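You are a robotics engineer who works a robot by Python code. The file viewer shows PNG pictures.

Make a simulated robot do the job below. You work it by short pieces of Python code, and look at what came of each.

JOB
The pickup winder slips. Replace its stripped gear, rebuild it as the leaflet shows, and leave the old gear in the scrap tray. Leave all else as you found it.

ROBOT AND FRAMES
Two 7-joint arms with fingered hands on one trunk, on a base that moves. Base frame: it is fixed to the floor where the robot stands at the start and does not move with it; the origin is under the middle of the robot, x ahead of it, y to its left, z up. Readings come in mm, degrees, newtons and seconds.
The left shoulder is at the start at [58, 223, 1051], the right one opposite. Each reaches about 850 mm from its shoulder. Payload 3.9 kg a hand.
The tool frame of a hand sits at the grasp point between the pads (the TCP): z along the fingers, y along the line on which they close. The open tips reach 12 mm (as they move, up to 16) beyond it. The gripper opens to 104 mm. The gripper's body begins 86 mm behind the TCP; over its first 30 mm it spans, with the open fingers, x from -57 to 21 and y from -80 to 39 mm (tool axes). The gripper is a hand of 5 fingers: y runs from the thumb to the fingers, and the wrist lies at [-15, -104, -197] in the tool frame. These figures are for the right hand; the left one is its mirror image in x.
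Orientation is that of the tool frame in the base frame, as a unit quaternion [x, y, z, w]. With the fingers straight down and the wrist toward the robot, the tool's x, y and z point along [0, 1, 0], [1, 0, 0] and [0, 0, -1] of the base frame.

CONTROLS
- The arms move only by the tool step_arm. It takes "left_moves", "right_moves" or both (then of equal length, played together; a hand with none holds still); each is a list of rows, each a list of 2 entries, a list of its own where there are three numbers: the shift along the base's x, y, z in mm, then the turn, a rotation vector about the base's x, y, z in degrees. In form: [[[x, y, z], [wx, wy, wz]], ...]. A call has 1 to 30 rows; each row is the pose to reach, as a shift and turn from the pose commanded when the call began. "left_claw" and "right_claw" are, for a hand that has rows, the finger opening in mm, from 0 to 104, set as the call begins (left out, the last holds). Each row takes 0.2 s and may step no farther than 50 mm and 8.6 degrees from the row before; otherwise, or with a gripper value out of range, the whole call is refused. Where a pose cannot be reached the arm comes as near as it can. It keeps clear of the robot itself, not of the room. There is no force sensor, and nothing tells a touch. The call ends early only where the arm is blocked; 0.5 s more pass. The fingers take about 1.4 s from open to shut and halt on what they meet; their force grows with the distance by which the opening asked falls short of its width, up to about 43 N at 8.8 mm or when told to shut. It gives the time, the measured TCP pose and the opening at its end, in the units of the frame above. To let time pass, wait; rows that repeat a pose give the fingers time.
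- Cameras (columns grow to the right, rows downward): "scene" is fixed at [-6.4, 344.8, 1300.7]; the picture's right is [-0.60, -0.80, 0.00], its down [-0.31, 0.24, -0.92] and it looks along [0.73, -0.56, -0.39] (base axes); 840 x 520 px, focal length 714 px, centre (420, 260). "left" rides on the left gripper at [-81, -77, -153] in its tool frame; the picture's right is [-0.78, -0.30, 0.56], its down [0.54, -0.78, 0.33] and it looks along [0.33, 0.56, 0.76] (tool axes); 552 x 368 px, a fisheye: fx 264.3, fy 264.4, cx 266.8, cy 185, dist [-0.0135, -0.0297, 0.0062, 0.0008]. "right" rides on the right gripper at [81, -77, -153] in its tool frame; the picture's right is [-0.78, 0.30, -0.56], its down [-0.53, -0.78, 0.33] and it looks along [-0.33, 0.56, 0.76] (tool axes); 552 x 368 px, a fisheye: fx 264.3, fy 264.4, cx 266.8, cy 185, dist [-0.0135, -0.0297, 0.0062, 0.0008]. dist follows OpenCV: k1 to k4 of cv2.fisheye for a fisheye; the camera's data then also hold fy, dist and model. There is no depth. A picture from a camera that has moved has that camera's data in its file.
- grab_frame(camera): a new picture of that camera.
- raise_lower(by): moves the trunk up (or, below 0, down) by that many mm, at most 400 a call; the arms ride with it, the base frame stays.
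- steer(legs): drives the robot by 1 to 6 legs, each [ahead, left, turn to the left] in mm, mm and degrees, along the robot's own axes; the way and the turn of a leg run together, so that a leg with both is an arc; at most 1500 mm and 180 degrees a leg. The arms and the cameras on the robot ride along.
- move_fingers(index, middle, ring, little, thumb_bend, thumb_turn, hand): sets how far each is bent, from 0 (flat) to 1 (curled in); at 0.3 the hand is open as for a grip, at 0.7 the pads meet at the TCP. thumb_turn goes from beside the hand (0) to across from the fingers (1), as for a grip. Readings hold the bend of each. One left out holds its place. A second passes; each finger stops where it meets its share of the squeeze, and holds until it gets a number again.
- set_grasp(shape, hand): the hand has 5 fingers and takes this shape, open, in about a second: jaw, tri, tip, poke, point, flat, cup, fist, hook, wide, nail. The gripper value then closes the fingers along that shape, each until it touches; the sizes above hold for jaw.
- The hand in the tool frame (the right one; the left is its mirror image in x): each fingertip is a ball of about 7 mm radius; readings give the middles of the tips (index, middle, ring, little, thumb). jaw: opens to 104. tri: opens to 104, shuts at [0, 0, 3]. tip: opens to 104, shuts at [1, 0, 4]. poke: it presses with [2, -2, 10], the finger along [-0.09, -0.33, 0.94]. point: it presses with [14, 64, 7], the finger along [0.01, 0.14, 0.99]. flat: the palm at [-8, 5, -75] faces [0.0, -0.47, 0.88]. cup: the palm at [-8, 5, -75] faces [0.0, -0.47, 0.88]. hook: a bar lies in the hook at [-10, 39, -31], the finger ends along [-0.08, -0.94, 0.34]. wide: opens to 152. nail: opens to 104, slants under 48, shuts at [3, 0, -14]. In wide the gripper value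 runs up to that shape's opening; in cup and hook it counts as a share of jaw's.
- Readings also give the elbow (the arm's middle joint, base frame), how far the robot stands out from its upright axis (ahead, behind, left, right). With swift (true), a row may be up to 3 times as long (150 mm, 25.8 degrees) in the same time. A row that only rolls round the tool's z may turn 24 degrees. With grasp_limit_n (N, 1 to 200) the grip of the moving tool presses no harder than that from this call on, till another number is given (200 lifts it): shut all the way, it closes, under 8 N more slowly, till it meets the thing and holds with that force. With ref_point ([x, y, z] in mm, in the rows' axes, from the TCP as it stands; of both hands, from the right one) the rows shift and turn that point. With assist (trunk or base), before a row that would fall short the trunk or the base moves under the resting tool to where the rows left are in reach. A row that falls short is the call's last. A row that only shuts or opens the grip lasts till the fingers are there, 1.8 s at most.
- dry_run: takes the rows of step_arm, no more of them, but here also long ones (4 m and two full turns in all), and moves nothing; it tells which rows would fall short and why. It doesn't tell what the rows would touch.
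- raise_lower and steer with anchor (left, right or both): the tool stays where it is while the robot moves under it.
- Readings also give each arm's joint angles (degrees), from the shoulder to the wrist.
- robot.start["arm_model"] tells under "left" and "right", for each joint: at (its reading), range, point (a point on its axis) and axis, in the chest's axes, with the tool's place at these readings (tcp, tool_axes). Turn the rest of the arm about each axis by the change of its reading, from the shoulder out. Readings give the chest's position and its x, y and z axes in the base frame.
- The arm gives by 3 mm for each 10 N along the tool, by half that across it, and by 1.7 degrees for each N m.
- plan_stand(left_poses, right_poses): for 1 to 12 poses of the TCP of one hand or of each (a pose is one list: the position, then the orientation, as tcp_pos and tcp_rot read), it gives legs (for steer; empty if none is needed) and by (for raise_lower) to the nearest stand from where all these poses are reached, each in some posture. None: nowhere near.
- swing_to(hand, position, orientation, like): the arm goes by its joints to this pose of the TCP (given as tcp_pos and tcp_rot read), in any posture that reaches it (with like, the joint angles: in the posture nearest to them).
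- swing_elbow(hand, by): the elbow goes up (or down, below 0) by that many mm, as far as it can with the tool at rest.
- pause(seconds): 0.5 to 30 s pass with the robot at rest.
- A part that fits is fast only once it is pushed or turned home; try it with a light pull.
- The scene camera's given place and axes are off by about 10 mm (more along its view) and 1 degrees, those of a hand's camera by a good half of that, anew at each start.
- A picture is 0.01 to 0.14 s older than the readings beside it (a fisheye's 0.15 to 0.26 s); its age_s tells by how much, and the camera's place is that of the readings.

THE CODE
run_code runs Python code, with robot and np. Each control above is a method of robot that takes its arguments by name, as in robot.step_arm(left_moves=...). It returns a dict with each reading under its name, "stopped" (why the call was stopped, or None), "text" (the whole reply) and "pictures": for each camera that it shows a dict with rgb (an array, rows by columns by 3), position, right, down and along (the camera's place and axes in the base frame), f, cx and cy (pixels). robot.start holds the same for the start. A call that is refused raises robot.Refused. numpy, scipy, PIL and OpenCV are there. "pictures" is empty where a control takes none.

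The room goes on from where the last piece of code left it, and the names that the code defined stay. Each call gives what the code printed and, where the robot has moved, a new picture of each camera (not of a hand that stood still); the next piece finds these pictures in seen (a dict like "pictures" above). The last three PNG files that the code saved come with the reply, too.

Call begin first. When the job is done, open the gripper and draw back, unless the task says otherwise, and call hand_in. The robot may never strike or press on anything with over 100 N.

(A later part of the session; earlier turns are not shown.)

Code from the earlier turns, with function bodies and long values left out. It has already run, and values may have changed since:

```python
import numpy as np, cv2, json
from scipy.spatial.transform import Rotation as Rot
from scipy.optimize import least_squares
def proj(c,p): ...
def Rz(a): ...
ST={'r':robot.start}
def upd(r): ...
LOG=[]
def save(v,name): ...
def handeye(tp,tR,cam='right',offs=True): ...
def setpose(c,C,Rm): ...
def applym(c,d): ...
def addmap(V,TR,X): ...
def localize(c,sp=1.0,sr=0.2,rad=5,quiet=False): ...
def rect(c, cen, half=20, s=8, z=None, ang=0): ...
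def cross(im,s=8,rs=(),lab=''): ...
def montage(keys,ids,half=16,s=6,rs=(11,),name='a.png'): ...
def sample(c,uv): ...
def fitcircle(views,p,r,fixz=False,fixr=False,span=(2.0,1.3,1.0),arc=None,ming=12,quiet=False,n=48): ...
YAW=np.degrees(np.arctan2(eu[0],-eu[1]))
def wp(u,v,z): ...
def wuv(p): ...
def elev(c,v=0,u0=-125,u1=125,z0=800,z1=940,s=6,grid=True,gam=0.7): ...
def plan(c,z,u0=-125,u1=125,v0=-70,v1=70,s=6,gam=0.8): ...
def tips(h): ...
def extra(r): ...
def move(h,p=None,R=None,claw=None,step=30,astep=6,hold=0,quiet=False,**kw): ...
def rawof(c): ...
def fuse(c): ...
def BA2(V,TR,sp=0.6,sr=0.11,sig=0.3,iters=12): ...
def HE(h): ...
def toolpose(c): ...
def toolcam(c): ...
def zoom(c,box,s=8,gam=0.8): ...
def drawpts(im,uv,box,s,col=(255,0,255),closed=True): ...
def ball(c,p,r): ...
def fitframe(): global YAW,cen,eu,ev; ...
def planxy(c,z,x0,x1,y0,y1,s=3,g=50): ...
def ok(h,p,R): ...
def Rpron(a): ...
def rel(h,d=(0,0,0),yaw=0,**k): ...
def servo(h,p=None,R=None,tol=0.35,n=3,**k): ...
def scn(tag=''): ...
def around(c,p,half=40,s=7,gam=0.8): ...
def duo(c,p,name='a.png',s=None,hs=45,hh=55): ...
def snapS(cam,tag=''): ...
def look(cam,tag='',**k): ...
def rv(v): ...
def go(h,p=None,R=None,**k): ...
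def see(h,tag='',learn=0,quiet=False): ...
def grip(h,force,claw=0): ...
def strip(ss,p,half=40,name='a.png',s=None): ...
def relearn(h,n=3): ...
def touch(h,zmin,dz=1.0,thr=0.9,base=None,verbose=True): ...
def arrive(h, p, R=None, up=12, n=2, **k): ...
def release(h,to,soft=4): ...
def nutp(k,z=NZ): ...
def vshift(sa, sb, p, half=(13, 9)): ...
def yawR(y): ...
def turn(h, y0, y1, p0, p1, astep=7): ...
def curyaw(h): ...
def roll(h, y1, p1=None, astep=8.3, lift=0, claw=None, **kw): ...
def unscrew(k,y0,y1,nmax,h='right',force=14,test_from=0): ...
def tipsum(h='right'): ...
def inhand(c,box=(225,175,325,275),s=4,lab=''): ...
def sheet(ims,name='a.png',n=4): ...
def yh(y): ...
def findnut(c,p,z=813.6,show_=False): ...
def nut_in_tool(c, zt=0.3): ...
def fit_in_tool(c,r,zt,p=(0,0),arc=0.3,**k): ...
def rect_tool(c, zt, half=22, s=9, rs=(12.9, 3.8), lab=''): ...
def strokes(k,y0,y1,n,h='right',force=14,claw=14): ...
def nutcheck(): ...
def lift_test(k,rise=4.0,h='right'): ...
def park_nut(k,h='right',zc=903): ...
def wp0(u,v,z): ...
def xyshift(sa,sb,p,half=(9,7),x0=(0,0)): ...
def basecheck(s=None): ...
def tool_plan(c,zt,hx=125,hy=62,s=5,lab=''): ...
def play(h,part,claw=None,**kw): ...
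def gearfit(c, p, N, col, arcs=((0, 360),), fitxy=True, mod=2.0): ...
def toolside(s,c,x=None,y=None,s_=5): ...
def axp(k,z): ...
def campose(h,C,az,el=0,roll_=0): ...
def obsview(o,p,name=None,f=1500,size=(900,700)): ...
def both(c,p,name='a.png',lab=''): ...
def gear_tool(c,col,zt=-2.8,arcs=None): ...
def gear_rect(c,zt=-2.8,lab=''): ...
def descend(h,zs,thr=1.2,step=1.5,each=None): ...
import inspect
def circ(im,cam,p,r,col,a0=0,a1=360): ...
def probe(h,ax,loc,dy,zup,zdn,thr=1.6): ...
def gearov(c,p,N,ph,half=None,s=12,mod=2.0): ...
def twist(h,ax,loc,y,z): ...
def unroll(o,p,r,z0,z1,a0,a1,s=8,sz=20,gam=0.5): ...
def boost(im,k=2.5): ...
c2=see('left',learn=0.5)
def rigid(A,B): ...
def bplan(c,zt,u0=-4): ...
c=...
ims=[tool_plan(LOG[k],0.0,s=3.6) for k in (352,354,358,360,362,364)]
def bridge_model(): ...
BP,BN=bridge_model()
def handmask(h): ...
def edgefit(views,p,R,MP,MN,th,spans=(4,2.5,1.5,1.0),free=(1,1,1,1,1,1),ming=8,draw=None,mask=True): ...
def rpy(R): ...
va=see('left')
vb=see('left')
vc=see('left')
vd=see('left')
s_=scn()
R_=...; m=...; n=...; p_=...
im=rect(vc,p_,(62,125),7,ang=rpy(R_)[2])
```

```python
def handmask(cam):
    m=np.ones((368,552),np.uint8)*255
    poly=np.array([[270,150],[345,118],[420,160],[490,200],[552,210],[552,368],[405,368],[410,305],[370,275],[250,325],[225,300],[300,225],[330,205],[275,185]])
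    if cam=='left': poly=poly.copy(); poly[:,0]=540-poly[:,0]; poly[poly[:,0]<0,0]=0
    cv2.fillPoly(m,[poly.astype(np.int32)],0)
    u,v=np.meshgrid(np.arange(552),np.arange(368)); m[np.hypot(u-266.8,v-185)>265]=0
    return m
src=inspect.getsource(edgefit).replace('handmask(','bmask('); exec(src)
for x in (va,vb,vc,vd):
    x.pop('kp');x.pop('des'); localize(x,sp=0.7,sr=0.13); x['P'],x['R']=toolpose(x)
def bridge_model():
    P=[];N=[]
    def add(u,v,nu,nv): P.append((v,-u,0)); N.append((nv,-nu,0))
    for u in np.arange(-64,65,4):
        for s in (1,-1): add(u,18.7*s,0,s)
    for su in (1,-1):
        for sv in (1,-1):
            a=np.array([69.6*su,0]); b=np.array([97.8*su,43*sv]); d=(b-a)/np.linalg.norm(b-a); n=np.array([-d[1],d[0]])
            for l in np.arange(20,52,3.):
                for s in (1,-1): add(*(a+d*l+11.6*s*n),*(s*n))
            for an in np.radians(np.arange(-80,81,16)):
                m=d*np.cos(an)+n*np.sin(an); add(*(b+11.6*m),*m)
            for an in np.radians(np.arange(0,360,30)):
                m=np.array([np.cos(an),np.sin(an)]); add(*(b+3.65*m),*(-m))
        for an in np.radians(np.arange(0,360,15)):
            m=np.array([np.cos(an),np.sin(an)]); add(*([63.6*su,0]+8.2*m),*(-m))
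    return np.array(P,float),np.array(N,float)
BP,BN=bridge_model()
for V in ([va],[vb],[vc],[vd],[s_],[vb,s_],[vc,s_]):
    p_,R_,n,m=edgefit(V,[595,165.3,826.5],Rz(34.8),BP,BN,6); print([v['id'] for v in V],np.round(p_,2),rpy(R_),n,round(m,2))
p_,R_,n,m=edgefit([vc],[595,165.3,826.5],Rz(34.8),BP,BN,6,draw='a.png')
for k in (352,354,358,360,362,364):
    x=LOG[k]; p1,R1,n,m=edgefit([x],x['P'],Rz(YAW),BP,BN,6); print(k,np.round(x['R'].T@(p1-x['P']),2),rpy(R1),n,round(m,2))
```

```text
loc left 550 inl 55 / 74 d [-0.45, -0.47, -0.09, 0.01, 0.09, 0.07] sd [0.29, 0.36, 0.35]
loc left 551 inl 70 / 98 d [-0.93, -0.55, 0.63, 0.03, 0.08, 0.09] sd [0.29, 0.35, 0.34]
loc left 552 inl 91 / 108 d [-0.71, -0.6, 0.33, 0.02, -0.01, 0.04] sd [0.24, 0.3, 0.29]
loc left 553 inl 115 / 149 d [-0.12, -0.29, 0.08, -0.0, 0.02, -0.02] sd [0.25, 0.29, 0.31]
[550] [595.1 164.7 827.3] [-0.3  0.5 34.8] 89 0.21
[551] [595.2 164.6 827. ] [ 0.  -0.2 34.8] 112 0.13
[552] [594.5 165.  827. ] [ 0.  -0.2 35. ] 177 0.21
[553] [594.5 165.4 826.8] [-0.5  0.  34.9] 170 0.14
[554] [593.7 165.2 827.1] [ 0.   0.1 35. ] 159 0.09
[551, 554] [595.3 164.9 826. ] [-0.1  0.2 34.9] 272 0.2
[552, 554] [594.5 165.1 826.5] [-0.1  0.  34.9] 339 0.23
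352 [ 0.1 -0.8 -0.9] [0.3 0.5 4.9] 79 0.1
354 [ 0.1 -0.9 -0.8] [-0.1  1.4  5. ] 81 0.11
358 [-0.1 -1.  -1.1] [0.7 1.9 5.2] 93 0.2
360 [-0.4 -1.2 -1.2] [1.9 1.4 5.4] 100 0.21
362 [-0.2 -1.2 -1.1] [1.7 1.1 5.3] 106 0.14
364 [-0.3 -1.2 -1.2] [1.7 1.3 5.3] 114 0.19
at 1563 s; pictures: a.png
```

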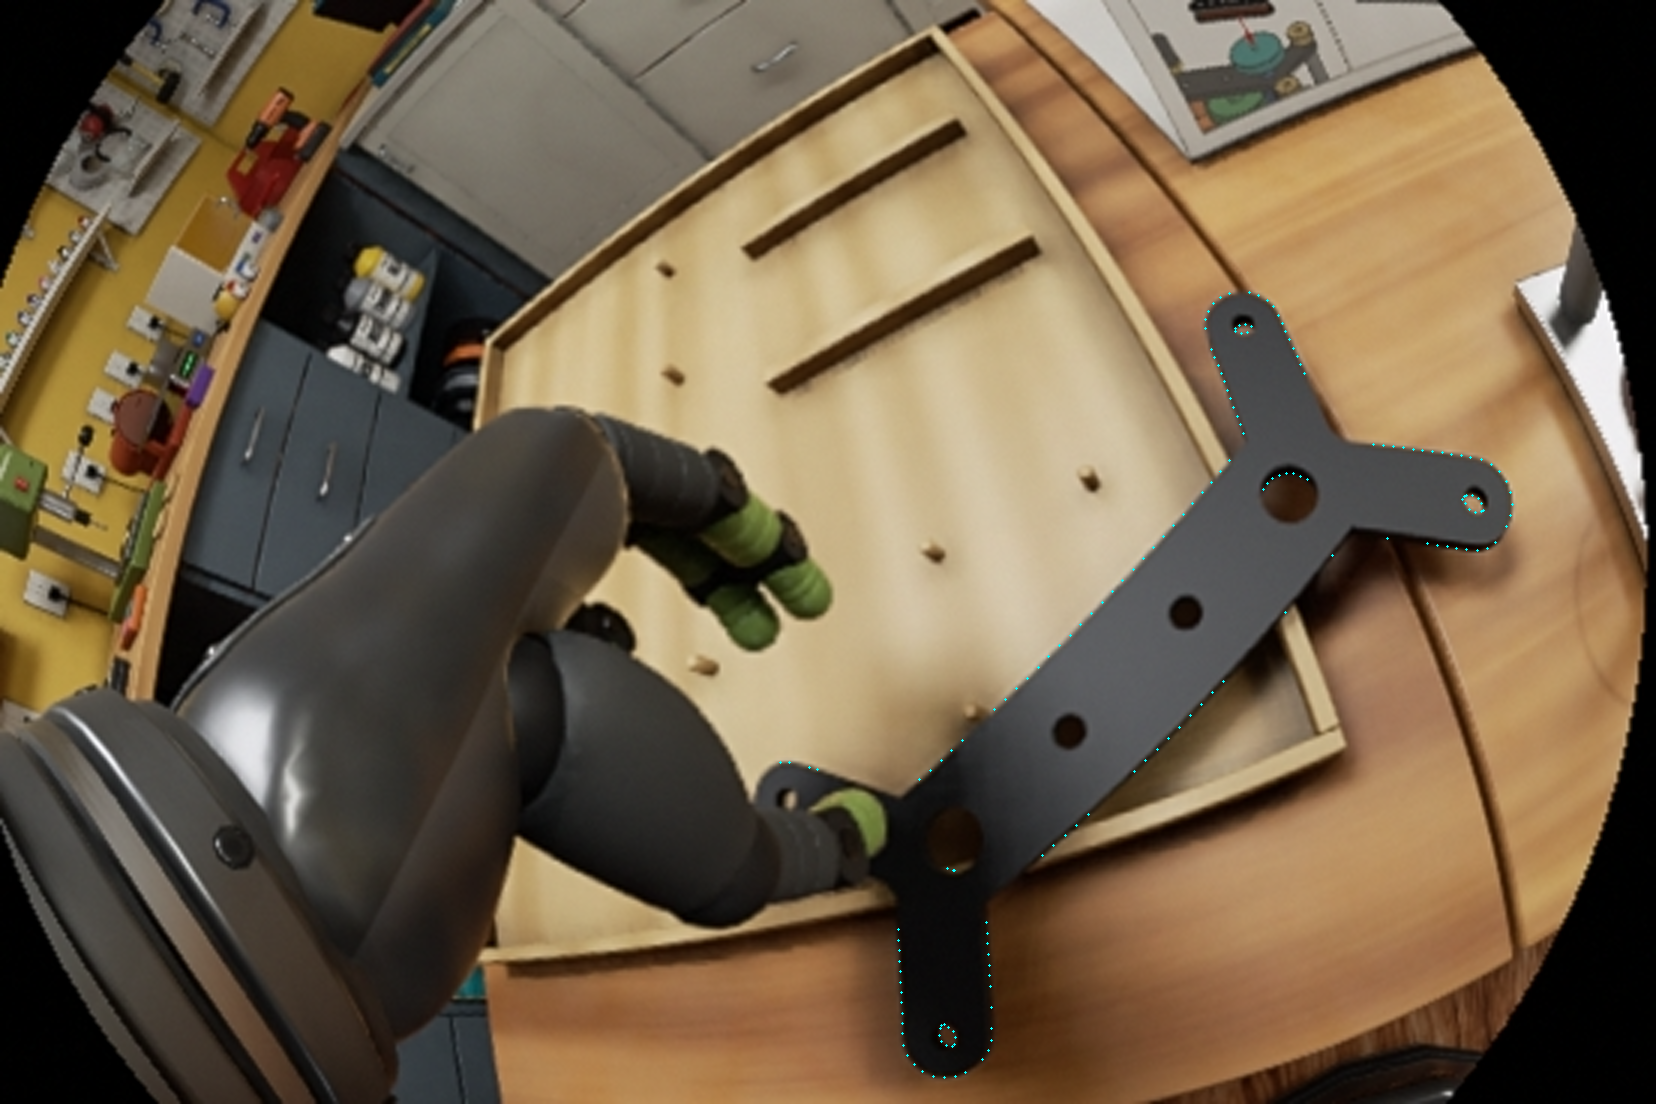

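```python
th=34.9; t=np.array([594.8,165.0]); eb=Rz(th)@[1,0,0]; ub=Rz(th)@[0,-1,0]
TILT=1.2
def Rbr(y): return Rot.from_rotvec(np.radians(TILT)*(Rz(y)@[0,-1,0])).as_matrix()@yawR(y)
print(Rbr(th)[:,1])
go('left',np.r_[t,870],Rbr(th),claw=44); c=see('left',learn=0.5); tp=c['tips']
v0=-27.7-tp[4][1]
c=arrive('left',np.r_[t,838]+2.5*ub+v0*eb,up=8)
okk,c=descend('left',[832,829,826.8],thr=1.4,step=2)
go('left',np.r_[t,826.8]+2.5*ub,claw=40); c=see('left')
def inhand(c,p0=None,R0=None,draw=None,quiet=False):
    p0=c['P']+c['R']@BH[0] if p0 is None else p0; R0=c['R']@BH[1] if R0 is None else R0
    p1,R1,n,m=edgefit([c],p0,R0,BP,BN,6,draw=draw); c['bp'],c['bR']=p1,R1
    if not quiet: print('  bridge',np.round(p1,1).tolist(),rpy(R1).tolist(),'in tool',np.round(c['R'].T@(p1-c['P']),2).tolist(),rpy(np.array([[0,1,0],[1,0,0],[0,0,-1]])@c['R'].T@R1).tolist(),n,round(m,2))
    return p1,R1
p1,R1=inhand(c,np.r_[t,826.8],Rz(th)); BH=(c['R'].T@(p1-c['P']),c['R'].T@R1)
```

```text
[0.8 0.6 0. ]
see left 555  tool [595.2, 164.8, 870.0] off tgt [0.4, -0.2, -0.0] [-0.1, -0.0, 0.1] gap 44.3 tips [[-9.6, 29.7, 4.0], [9.3, 28.6, 4.0], [-0.7, -29.7, 3.2]]
see left 558  tool [598.4, 163.8, 838.2] off tgt [0.5, -0.3, 0.2] [-0.1, 0.0, 0.0] gap 44.3 tips [[-9.6, 29.7, 4.0], [9.3, 28.6, 4.0], [-0.7, -29.7, 3.2]]
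z 832: [-0.0, -0.3, 0.6]; z 829: [0.2, -0.6, 0.4]; z 826.8: [0.4, -0.3, 0.1]; 
see left 562  tool [597.1, 163.5, 826.3] off tgt [0.8, 0.6, -0.5] [-0.1, -0.0, 0.1] gap 37.9 tips [[-9.6, 27.1, 3.9], [8.2, 26.5, 3.8], [-0.6, -28.1, 3.2]]
  bridge [595.4, 165.2, 826.8] [-0.55, 0.74, 34.78] in tool [2.35, -0.37, -0.55] [-0.48, 1.92, -0.18] 100 0.2
at 1575 s; pictures: scene, left
```

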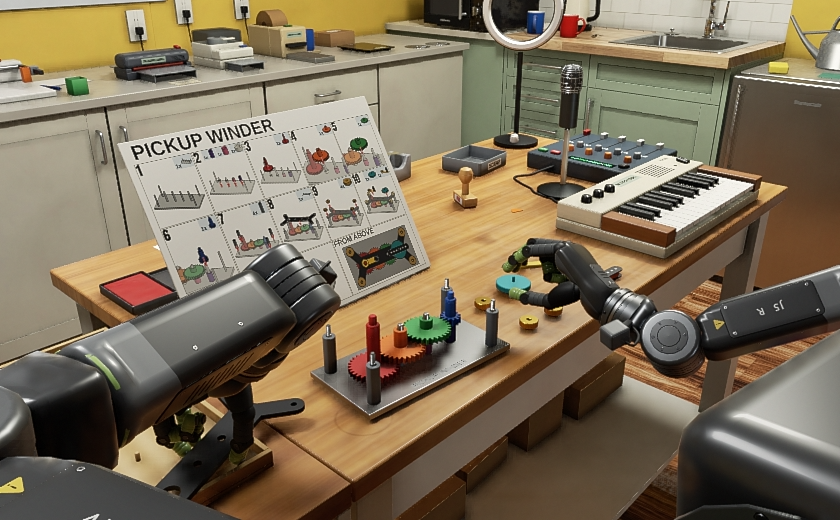

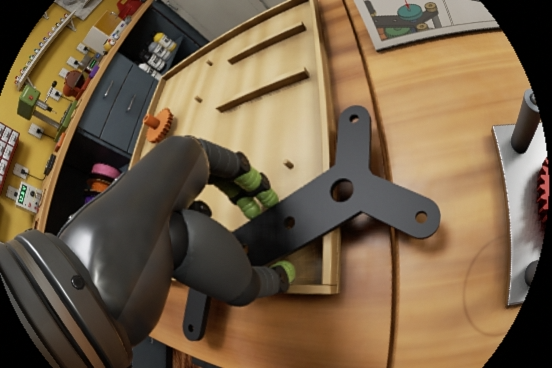

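```python
rel('left',[0,0,2.5]); rel('left',[0,0,-1.3]); c=see('left'); inhand(c)
go('left',claw=30,grasp_limit_n=20); c=see('left'); inhand(c)
rel('left',[0,0,3],step=1.5); c=see('left'); inhand(c)
rel('left',[0,0,5],step=2); c=see('left'); inhand(c)
upd(robot.pause(seconds=6)); c=see('left'); inhand(c)
```

```text
see left 563  tool [596.3, 162.2, 828.6] off tgt [0.1, -0.7, 0.6] [-0.1, -0.0, 0.1] gap 37.9 tips [[-9.6, 27.1, 3.9], [8.2, 26.5, 3.8], [-0.6, -28.1, 3.2]]
  bridge [595.1, 164.8, 827.2] [-0.42, 0.52, 34.76] in tool [2.82, 0.47, 1.34] [-0.36, 1.71, -0.19] 98 0.19
see left 564  tool [596.1, 162.7, 828.4] off tgt [-0.1, -0.3, 0.4] [-0.1, 0.0, 0.0] gap 31.0 tips [[-9.4, 23.3, 4.6], [9.6, 24.2, 4.4], [-0.4, -25.1, 2.9]]
  bridge [593.0, 164.3, 827.4] [-0.24, 0.07, 34.38] in tool [3.11, -1.63, 1.01] [-0.19, 1.22, -0.56] 95 0.23
see left 565  tool [596.3, 162.4, 830.7] off tgt [0.1, -0.6, -0.3] [-0.1, 0.0, 0.0] gap 31.9 tips [[-7.7, 23.0, 4.1], [8.1, 22.9, 4.6], [-0.4, -25.1, 2.9]]
  bridge [593.1, 164.1, 829.8] [-1.85, 0.54, 34.06] in tool [3.27, -1.67, 0.88] [-1.84, 1.68, -0.87] 99 0.21
see left 566  tool [596.9, 162.8, 836.3] off tgt [0.7, -0.1, 0.3] [-0.1, 0.0, 0.0] gap 32.1 tips [[-9.0, 23.0, 3.8], [8.2, 24.0, 4.5], [-0.4, -25.1, 2.9]]
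  bridge [593.6, 164.4, 835.2] [-1.82, 0.93, 34.2] in tool [3.22, -1.82, 1.08] [-1.78, 2.08, -0.74] 117 0.23
see left 567  tool [597.1, 162.9, 836.2] off tgt [0.8, -0.0, 0.2] [-0.1, 0.0, 0.0] gap 31.8 tips [[-9.0, 22.8, 4.3], [8.5, 24.5, 3.4], [0.4, -26.1, 2.8]]
  bridge [593.7, 164.4, 835.0] [-1.22, 1.0, 34.19] in tool [3.13, -1.92, 1.17] [-1.2, 2.16, -0.75] 117 0.24
at 1588 s; pictures: scene, left
```

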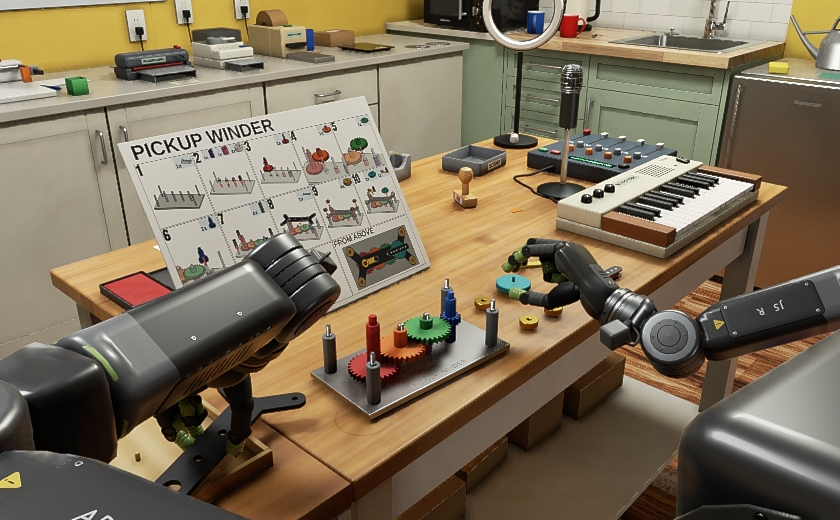

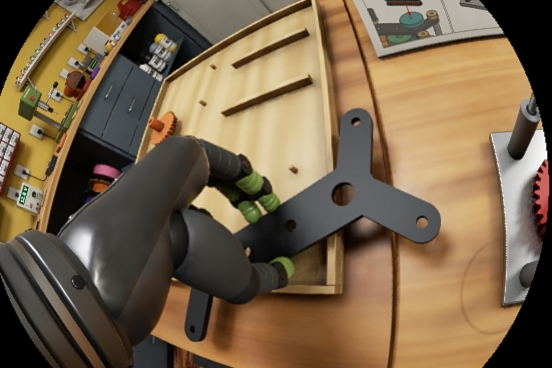

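```python
BH=(c['R'].T@(c['bp']-c['P']),c['R'].T@c['bR'])
def carry(p,y,step=8,astep=3,draw=None):
    global BH
    go('left',p,Rbr(y),step=step,astep=astep); c=see('left',quiet=True); inhand(c,draw=draw)
    new=(c['R'].T@(c['bp']-c['P']),c['R'].T@c['bR']); d=np.linalg.norm(new[0]-BH[0]); a=np.degrees(Rot.from_matrix(new[1]@BH[1].T).magnitude()); BH=new
    print('   gap',ST['r']['left_finger_gap'],'change',round(d,2),round(a,2))
    if d>1.2 or a>2 or ST['r']['left_finger_gap']<30.5: raise Exception('hold changed')
    return c
c=carry([610,175,840],25)
c=carry([625,175,840],15)
c=carry([634,170,840],YAW+0.7)
```

```text
bridge [607.4, 177.5, 839.4] [-1.0, 0.97, 25.21] in tool [3.31, -1.52, 0.87] [-0.99, 2.06, -0.04] 112 0.23
   gap 32.2 change 0.53 0.73
  bridge [622.8, 177.8, 836.4] [-5.54, -0.68, 14.4] in tool [3.19, -1.91, 3.7] [-5.18, 0.64, -0.74] 114 0.22
   gap 31.7 change 2.86 4.47
Traceback (most recent call last):
  File "code121", line 10, in <module>
    c=carry([625,175,840],15)
  File "code121", line 7, in carry
    if d>1.2 or a>2 or ST['r']['left_finger_gap']<30.5: raise Exception('hold changed')
                                                        ^^^^^^^^^^^^^^^^^^^^^^^^^^^^^^^
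Exception: hold changed
at 1591 s; pictures: scene, left
```

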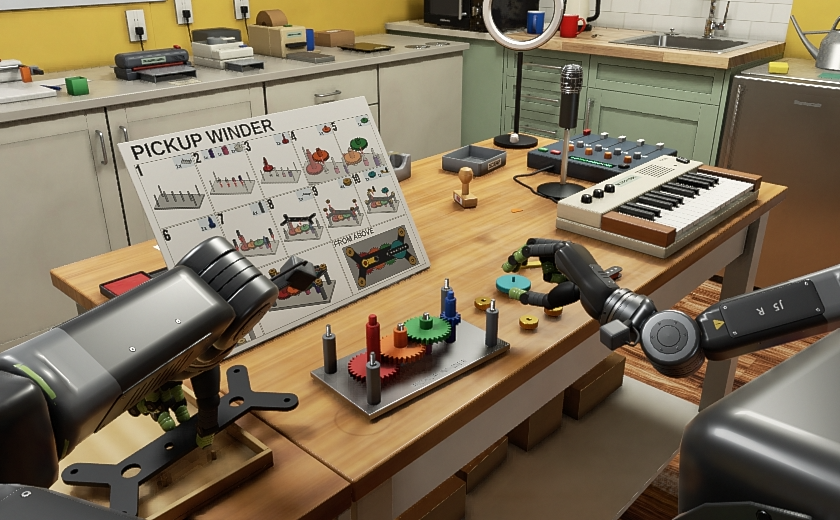

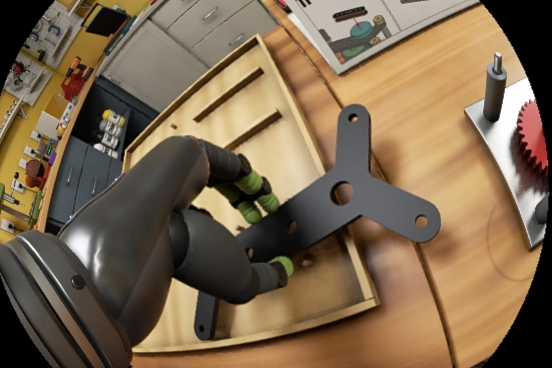

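```python
c=see('left'); inhand(c,draw='a.png'); s_=scn()
p1,R1,n,m=edgefit([s_],c['bp'],c['bR'],BP,BN,6); print('scene',p1,rpy(R1),n,m)
p1,R1,n,m=edgefit([c,s_],c['bp'],c['bR'],BP,BN,6); print('both',p1,rpy(R1),n,m)
ims=[zoom(LOG[k],*(200,170,320,310),6) if False else cv2.resize(np.asarray(LOG[k]['rgb'])[170:300,200:330].astype(np.uint8),None,fx=4.5,fy=4.5,interpolation=cv2.INTER_CUBIC) for k in (567,569,c['id'])]
save((255*(np.hstack(ims)/255.)**0.6).astype(np.uint8),'b.png')
print(ST['r']['left_joint angles'],[ (k,LOG[k]['cam']) for k in range(566,len(LOG))])
```

```text
see left 570  tool [625.4, 175.0, 839.9] off tgt [0.4, 0.0, -0.1] [-0.3, -0.2, 0.1] gap 31.7 tips [[-9.2, 22.9, 4.0], [8.6, 23.1, 3.5], [0.0, -24.6, 2.8]]
  bridge [622.8, 177.6, 836.2] [-5.47, -0.82, 14.47] in tool [3.18, -1.95, 3.7] [-5.09, 0.52, -0.69] 114 0.24
scene [622.  177.9 835.9] [-5.  -1.8 14.8] 198 0.1157625576059702
both [622.9 177.7 835.4] [-4.9 -1.7 14.8] 319 0.23340260699446072
[96.5, 36.2, -93.5, 91.8, 51.1, -74.4, 77.8] [(566, 'left'), (567, 'left'), (568, 'left'), (569, 'left'), (570, 'left'), (571, 'scene')]
at 1592 s; pictures: scene, a.png, b.png
```

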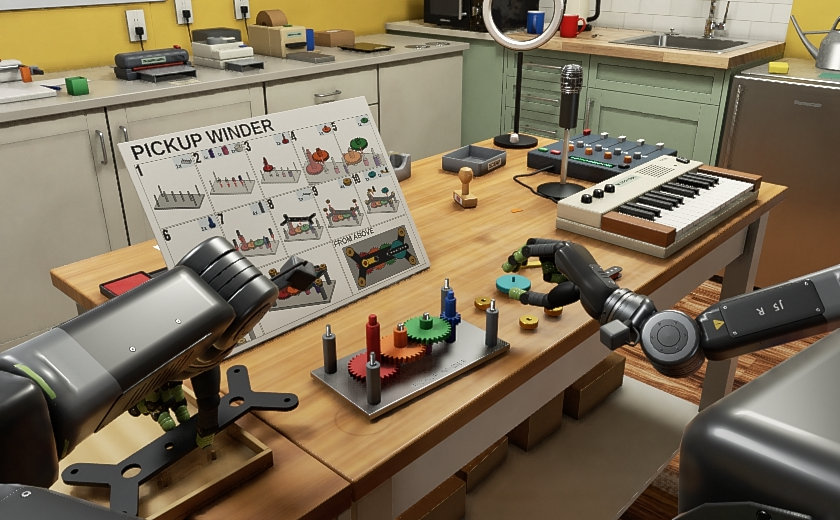

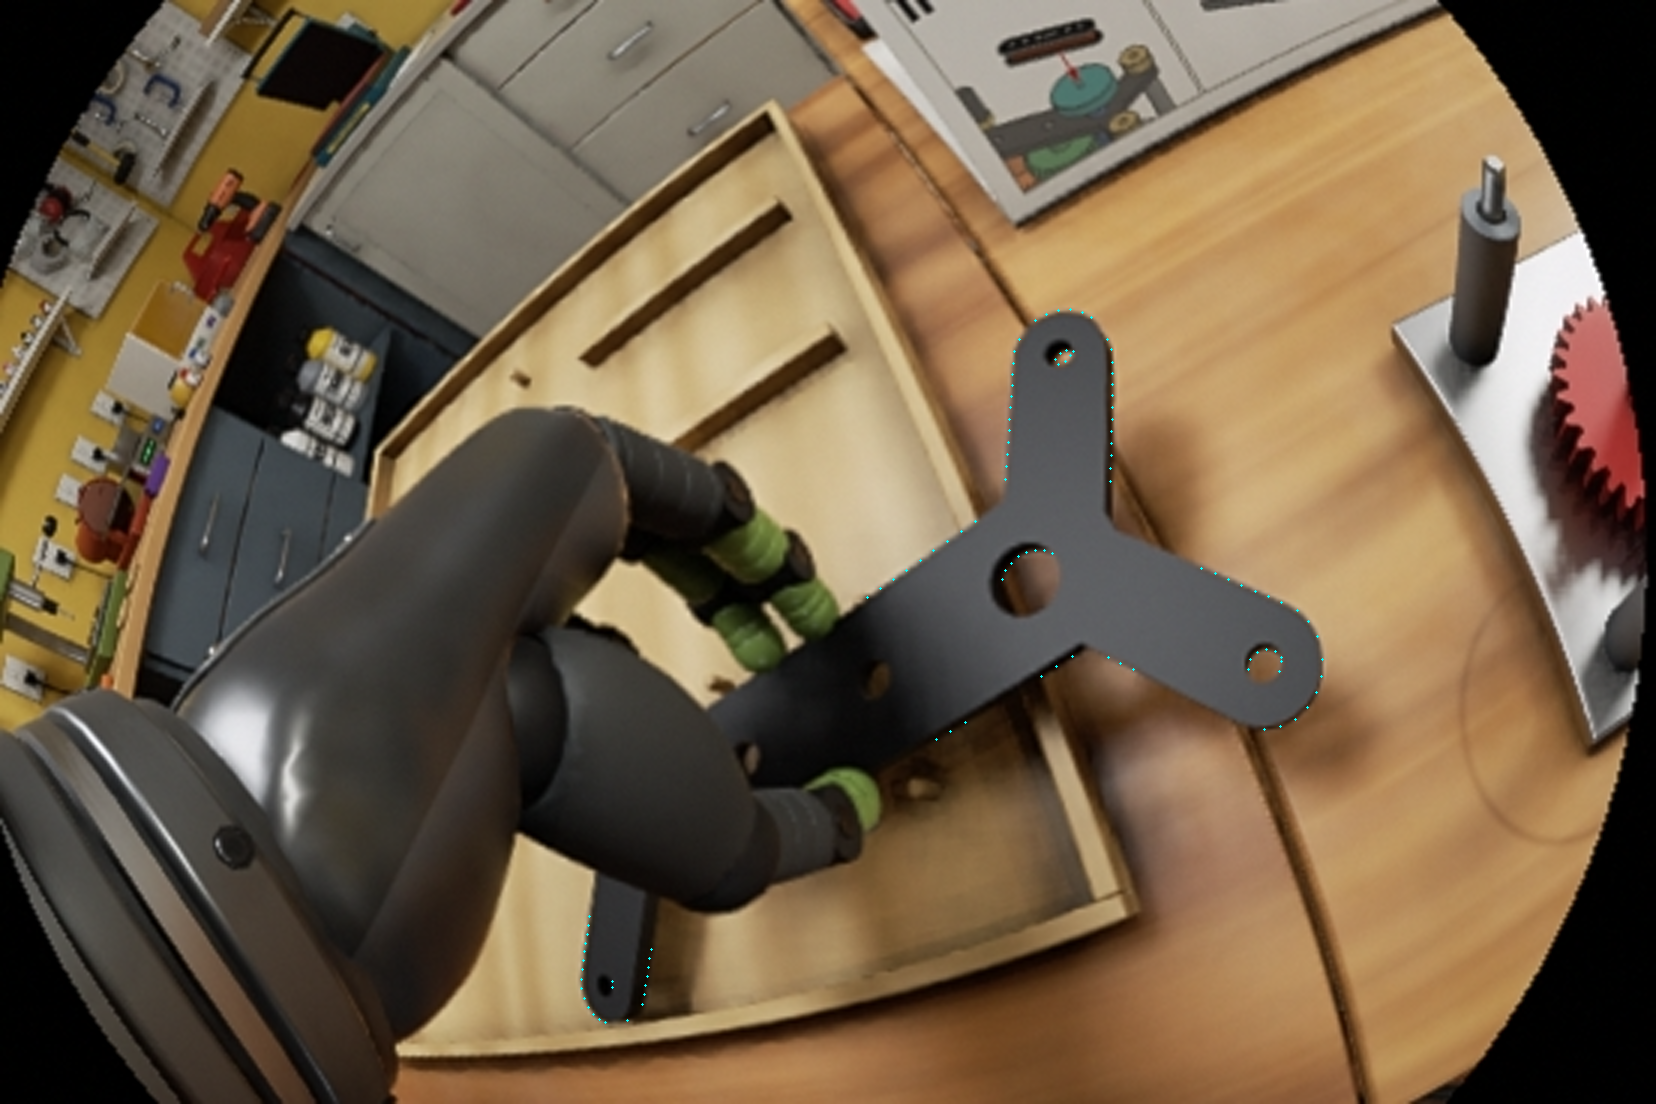

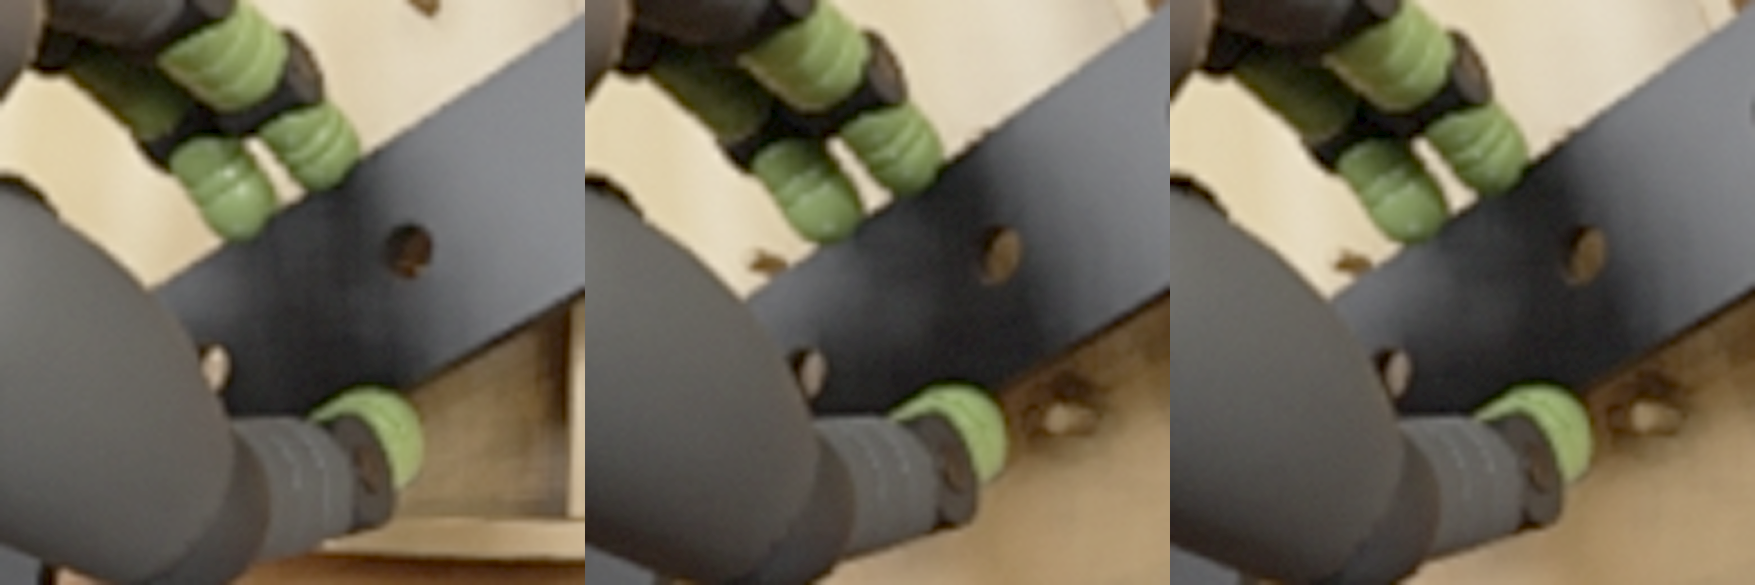

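```python
def slow(p,R,step=2.5,astep=1.0):
    go('left',p,R,step=step,astep=astep); c=see('left',quiet=True); inhand(c); print('   gap',ST['r']['left_finger_gap']); return c
BH=(c['R'].T@(c['bp']-c['P']),c['R'].T@c['bR'])
def setBH(c):
    global BH; BH=(c['R'].T@(c['bp']-c['P']),c['R'].T@c['bR'])
def tcp_for(pb,Rb_):
    R=Rb_@BH[1].T; return np.array(pb,float)-R@BH[0],R
c=slow(*tcp_for([622.8,177.7,837],Rz(14.6))); setBH(c)
c=slow(*tcp_for([611,173,834],Rz(24))); setBH(c)
c=slow(*tcp_for([599.5,168.3,832],Rz(33))); setBH(c)
```

```text
bridge [623.6, 178.6, 836.2] [-0.28, -0.1, 13.89] in tool [3.47, -1.91, 3.69] [-5.49, 0.32, -1.7] 96 0.2
   gap 31.7
  bridge [611.6, 173.0, 834.0] [0.12, -0.45, 24.83] in tool [3.16, -1.88, 3.92] [-5.36, -0.18, -1.09] 91 0.14
   gap 31.7
  bridge [599.7, 168.7, 832.0] [0.61, 0.35, 33.07] in tool [2.84, -1.82, 4.4] [-4.89, 0.19, -0.84] 96 0.13
   gap 32.3
at 1600 s; pictures: scene, left
```

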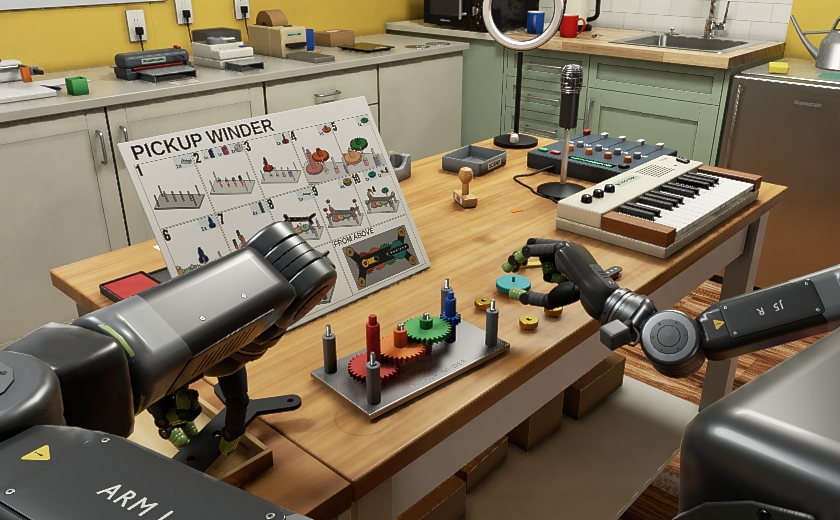

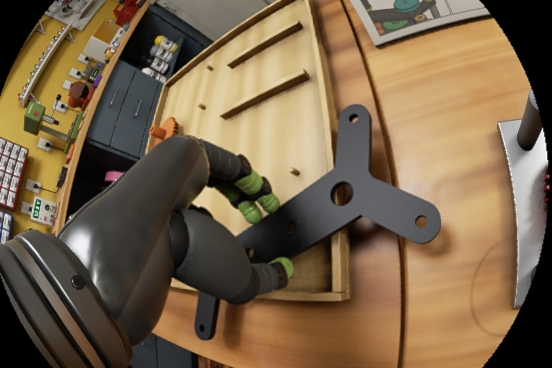

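```python
for i in range(5):
    rel('left',[0,0,-3 if i==0 else -1.6],step=1.5); c=see('left'); inhand(c); setBH(c)
```

```text
see left 575  tool [604.8, 167.3, 836.4] off tgt [1.7, 0.8, 3.8] [0.2, -0.2, -0.1] gap 26.3 tips [[-8.1, 18.5, 3.8], [9.5, 18.9, 3.5], [-0.1, -20.2, 2.9]]
  bridge [601.4, 168.1, 836.3] [-3.19, 2.91, 32.35] in tool [2.5, -2.32, 0.37] [-8.62, 2.95, -1.98] 25 0.19
see left 576  tool [604.1, 166.6, 836.4] off tgt [1.1, 0.2, 5.4] [0.1, -0.4, -0.1] gap 26.0 tips [[-7.6, 17.4, 3.7], [9.5, 18.9, 3.5], [-0.1, -20.2, 2.9]]
  bridge [600.6, 167.8, 836.5] [-2.65, 1.03, 32.63] in tool [2.94, -2.28, 0.08] [-7.86, 1.24, -1.46] 22 0.12
see left 577  tool [604.4, 166.7, 836.4] off tgt [1.4, 0.2, 7.0] [0.1, -0.5, -0.1] gap 26.5 tips [[-8.1, 16.8, 3.8], [9.5, 18.9, 3.5], [-0.1, -20.2, 2.9]]
  bridge [600.7, 169.0, 835.3] [-2.12, 0.39, 32.74] in tool [3.86, -1.8, 1.5] [-7.33, 0.68, -1.31] 25 0.1
see left 578  tool [604.6, 166.5, 836.2] off tgt [1.5, 0.1, 8.4] [0.1, -0.6, -0.0] gap 26.5 tips [[-8.1, 16.8, 3.8], [9.5, 18.9, 3.5], [0.4, -19.6, 3.2]]
  bridge [600.4, 168.8, 835.2] [-2.32, 0.83, 32.71] in tool [4.13, -2.13, 1.32] [-7.44, 1.23, -1.47] 24 0.21
left tcp [604.3 166.3 835.6] err [ 2.2 -1.1  8.4] rot err [ 0.2 -0.4  0.3] gap 26.7 J [ 97  27 -94  87  52 -93  94]
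Traceback (most recent call last):
  File "code21", line 9, in rel
    def rel(h,d=(0,0,0),yaw=0,**k): return go(h,TGT[h][0]+np.array(d,float),Rz(yaw)@TGT[h][1],**k)
                                           ~~^^^^^^^^^^^^^^^^^^^^^^^^^^^^^^^^^^^^^^^^^^^^^^^^^^^^^
  File "code25", line 7, in go
    return move(h,p-OFF[h][0],R@OFF[h][1].T,**k)
  File "code15", line 10, in move
    r=play(h,rows[:30],claw,**kw)
  File "code67", line 12, in play
    if bad: show(h); raise RuntimeError('large deviation')
                     ^^^^^^^^^^^^^^^^^^^^^^^^^^^^^^^^^^^^^
RuntimeError: large deviation
at 1605 s; pictures: scene, left
```

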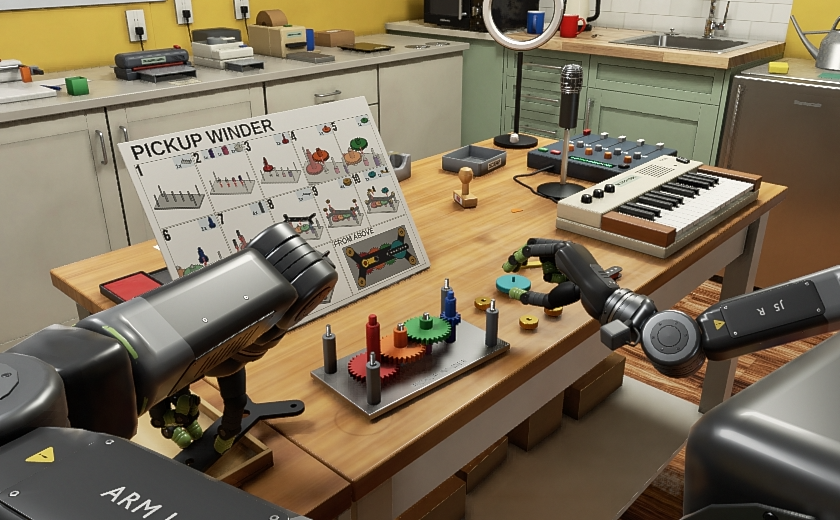

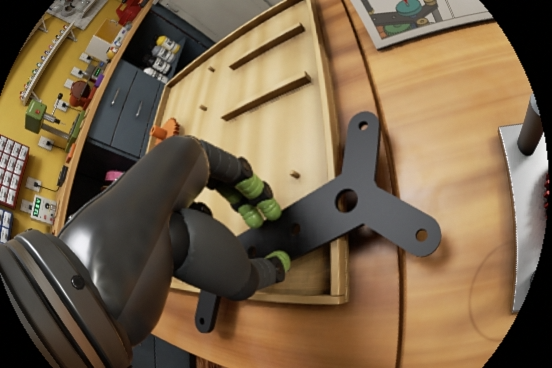

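```python
go('left',[603,166.5,846],step=6); c=see('left')
go('left',[600,168,870],Rbr(33),claw=46); c=see('left'); s_=scn()
for y in (27,30):
    p1,R1,n,m=edgefit([c],[600,168,826.8],Rz(y),BP,BN,6,spans=(6,6,4,2.5,1.5,1),draw='a.png'); print(p1,rpy(R1),n,m)
```

```text
see left 579  tool [603.1, 166.6, 846.5] off tgt [0.1, 0.1, 0.5] [0.1, 0.1, -0.0] gap 29.3 tips [[-9.2, 22.5, 3.0], [8.4, 21.4, 3.8], [0.8, -23.3, 2.8]]
see left 580  tool [600.5, 167.9, 870.8] off tgt [0.5, -0.1, 0.8] [-0.2, 0.1, 0.3] gap 44.6 tips [[-9.4, 29.7, 4.4], [9.1, 29.4, 3.4], [0.5, -29.5, 3.0]]
[601.3 168.7 827.7] [-0.4  0.3 29.2] 111 0.2000736255283929
[601.3 168.8 827.7] [-0.4  0.4 29.2] 112 0.20105352564492837
at 1608 s; pictures: scene, left, a.png
```

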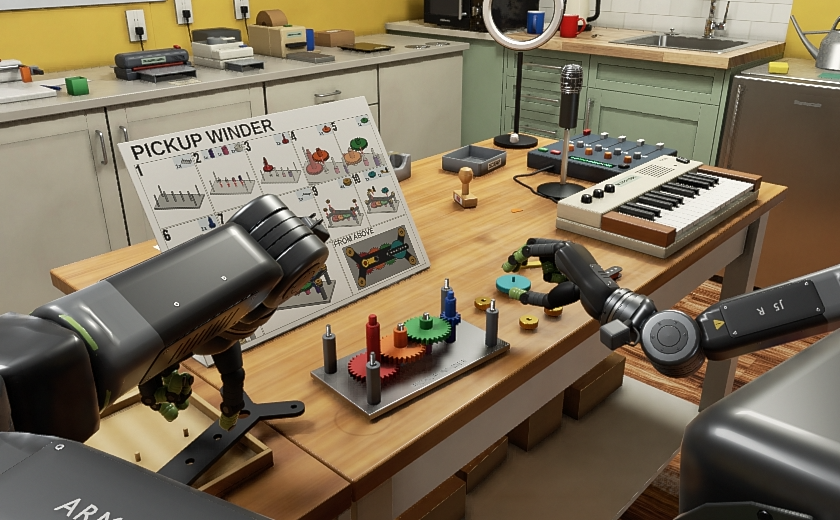

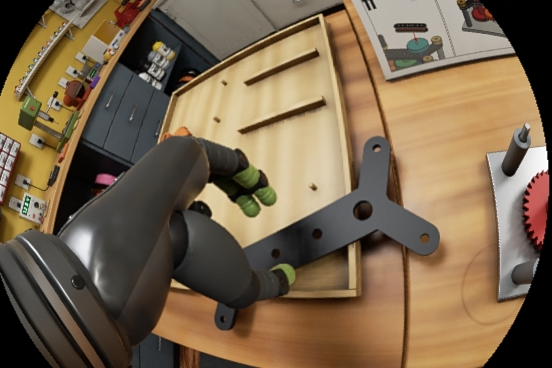

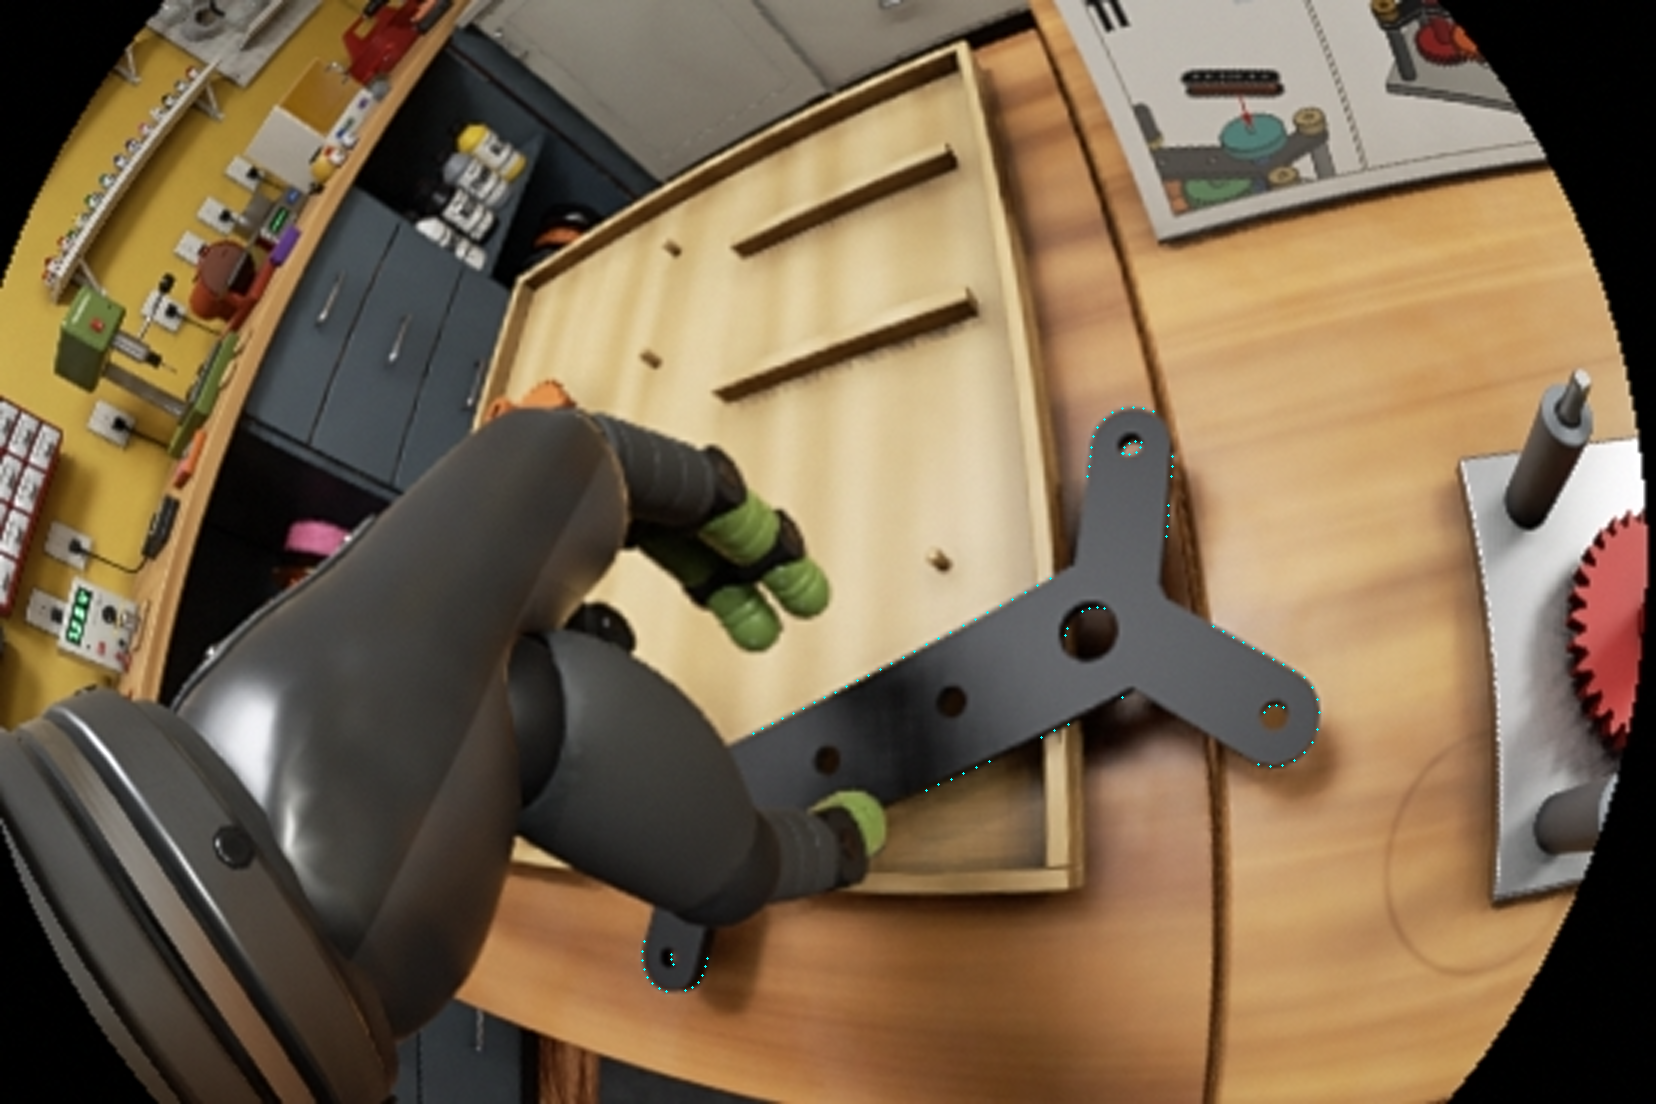

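```python
def take_bridge(th,t,ztop=0.5,claw=24,lim=32,u=0):
    global BH
    eb=Rz(th)@[1,0,0]; ub=Rz(th)@[0,-1,0]
    c=arrive('left',np.r_[t,840]+u*ub,Rbr(th),up=8)
    okk,c=descend('left',[833,830,827.0+ztop],thr=1.6,step=2)
    assert okk
    go('left',claw=40)
    for i in range(3):
        c=see('left',quiet=True); p1,R1=inhand(c,np.r_[t,827],Rz(th)); setBH(c); e=BH[0]-[u,-0.6,ztop]
        if abs(e[2])<0.35 and abs(e[0])<0.8 and abs(e[1])<0.9: break
        d=c['R']@e; rel('left',d+[0,0,2.5]); rel('left',[0,0,-2.5])
    go('left',claw=claw,grasp_limit_n=lim); c=see('left'); inhand(c); setBH(c); return c
c=take_bridge(29.2,np.array([601.2,168.7]))
if ST['r']['left_finger_gap']>27:
    rel('left',[0,0,4],step=1.5); c=see('left'); inhand(c); setBH(c)
```

```text
see left 584  tool [601.1, 169.3, 839.6] off tgt [-0.1, 0.6, -0.4] [-0.1, 0.0, 0.1] gap 44.5 tips [[-9.4, 29.7, 4.4], [9.1, 29.4, 3.4], [0.5, -29.5, 3.0]]
z 833: [0.2, 0.3, 0.2]; z 830: [0.5, 0.1, 1.0]; z 827.5: [0.1, 0.2, -0.4]; 
  bridge [601.0, 169.0, 827.2] [-0.65, 0.77, 29.16] in tool [0.28, -0.07, 0.03] [-0.81, 2.32, -0.15] 99 0.22
  bridge [601.2, 168.9, 827.7] [-0.53, 0.87, 29.14] in tool [0.14, -1.09, 0.79] [-0.8, 2.35, -0.19] 105 0.22
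see left 590  tool [602.2, 169.3, 828.5] off tgt [0.7, 0.1, 0.5] [0.3, -0.2, 0.1] gap 28.6 tips [[-9.3, 22.3, 4.4], [8.2, 23.2, 4.2], [0.1, -24.0, 3.4]]
  bridge [601.3, 168.7, 827.6] [-0.34, 0.35, 29.29] in tool [-0.11, -1.06, 0.81] [-0.55, 1.84, -0.02] 100 0.17
see left 591  tool [601.6, 169.5, 831.5] off tgt [0.1, 0.3, -0.5] [0.3, -0.2, 0.1] gap 29.2 tips [[-8.1, 22.6, 3.8], [8.2, 23.2, 4.2], [0.1, -24.0, 3.4]]
  bridge [600.7, 169.1, 830.7] [-0.26, 0.85, 29.28] in tool [0.05, -0.97, 0.83] [-0.45, 2.37, -0.05] 107 0.23
at 1622 s; pictures: scene, left
```

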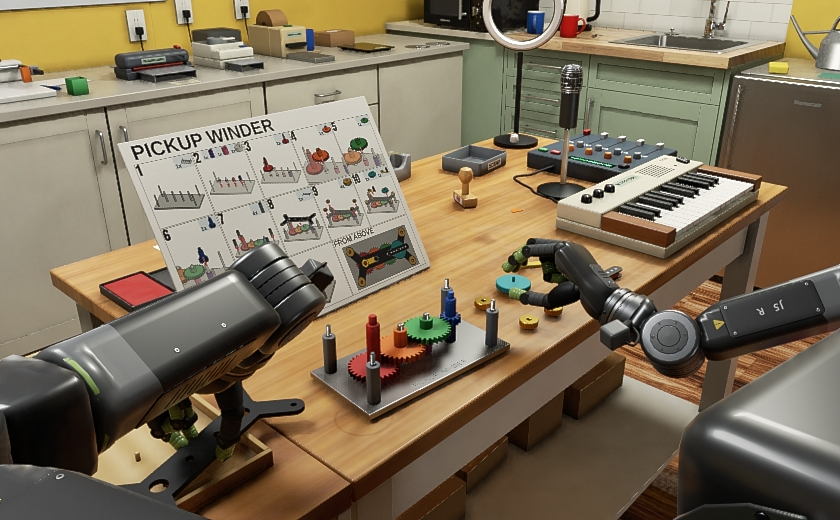

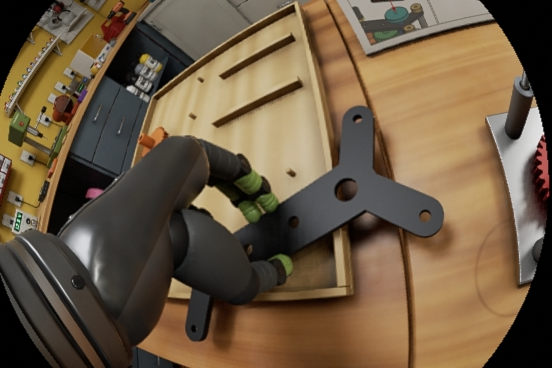

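```python
B0=BH
def guard(c,lim=1.3):
    inhand(c); setBH(c); g=ST['r']['left_finger_gap']; d=BH[0]-B0[0]; a=np.degrees(Rot.from_matrix(BH[1]@B0[1].T).magnitude())
    print('   gap',g,'drift',np.round(d,2).tolist(),round(a,2))
    if np.linalg.norm(d)>lim or a>2.5 or g<26.5: raise Exception('hold changed')
for i in range(3):
    for p,y in (([592,163,833],40),([601,169,833],28)):
        go('left',p,Rbr(y),step=8,astep=3); c=see('left',quiet=True); guard(c)
```

```text
bridge [590.8, 162.5, 832.3] [0.02, 0.79, 39.7] in tool [0.0, -0.93, 0.94] [-0.32, 2.24, -0.01] 114 0.2
   gap 29.2 drift [-0.05, 0.04, 0.11] 0.18
  bridge [600.5, 168.9, 832.2] [-0.48, 0.73, 27.98] in tool [0.08, -1.01, 0.79] [-0.5, 2.34, -0.02] 113 0.24
   gap 29.2 drift [0.03, -0.04, -0.03] 0.07
  bridge [590.2, 162.9, 832.8] [0.03, 0.62, 41.47] in tool [0.33, -1.16, 0.87] [-0.18, 2.19, 1.79] 124 0.19
   gap 29.5 drift [0.28, -0.19, 0.04] 1.86
  bridge [600.4, 169.0, 831.1] [-1.26, 1.44, 27.01] in tool [0.67, -1.28, 0.94] [-1.36, 2.59, -1.08] 110 0.23
   gap 29.4 drift [0.62, -0.32, 0.12] 1.37
  bridge [590.8, 162.6, 832.2] [-0.81, 0.83, 38.94] in tool [0.42, -1.14, 1.07] [-1.05, 2.17, -0.82] 114 0.2
   gap 29.3 drift [0.37, -0.17, 0.25] 0.98
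  bridge [599.7, 169.1, 831.5] [-1.46, 1.04, 27.36] in tool [0.4, -1.33, 0.94] [-1.36, 2.61, -0.55] 111 0.23
   gap 29.0 drift [0.35, -0.36, 0.11] 1.06
at 1633 s; pictures: scene
```

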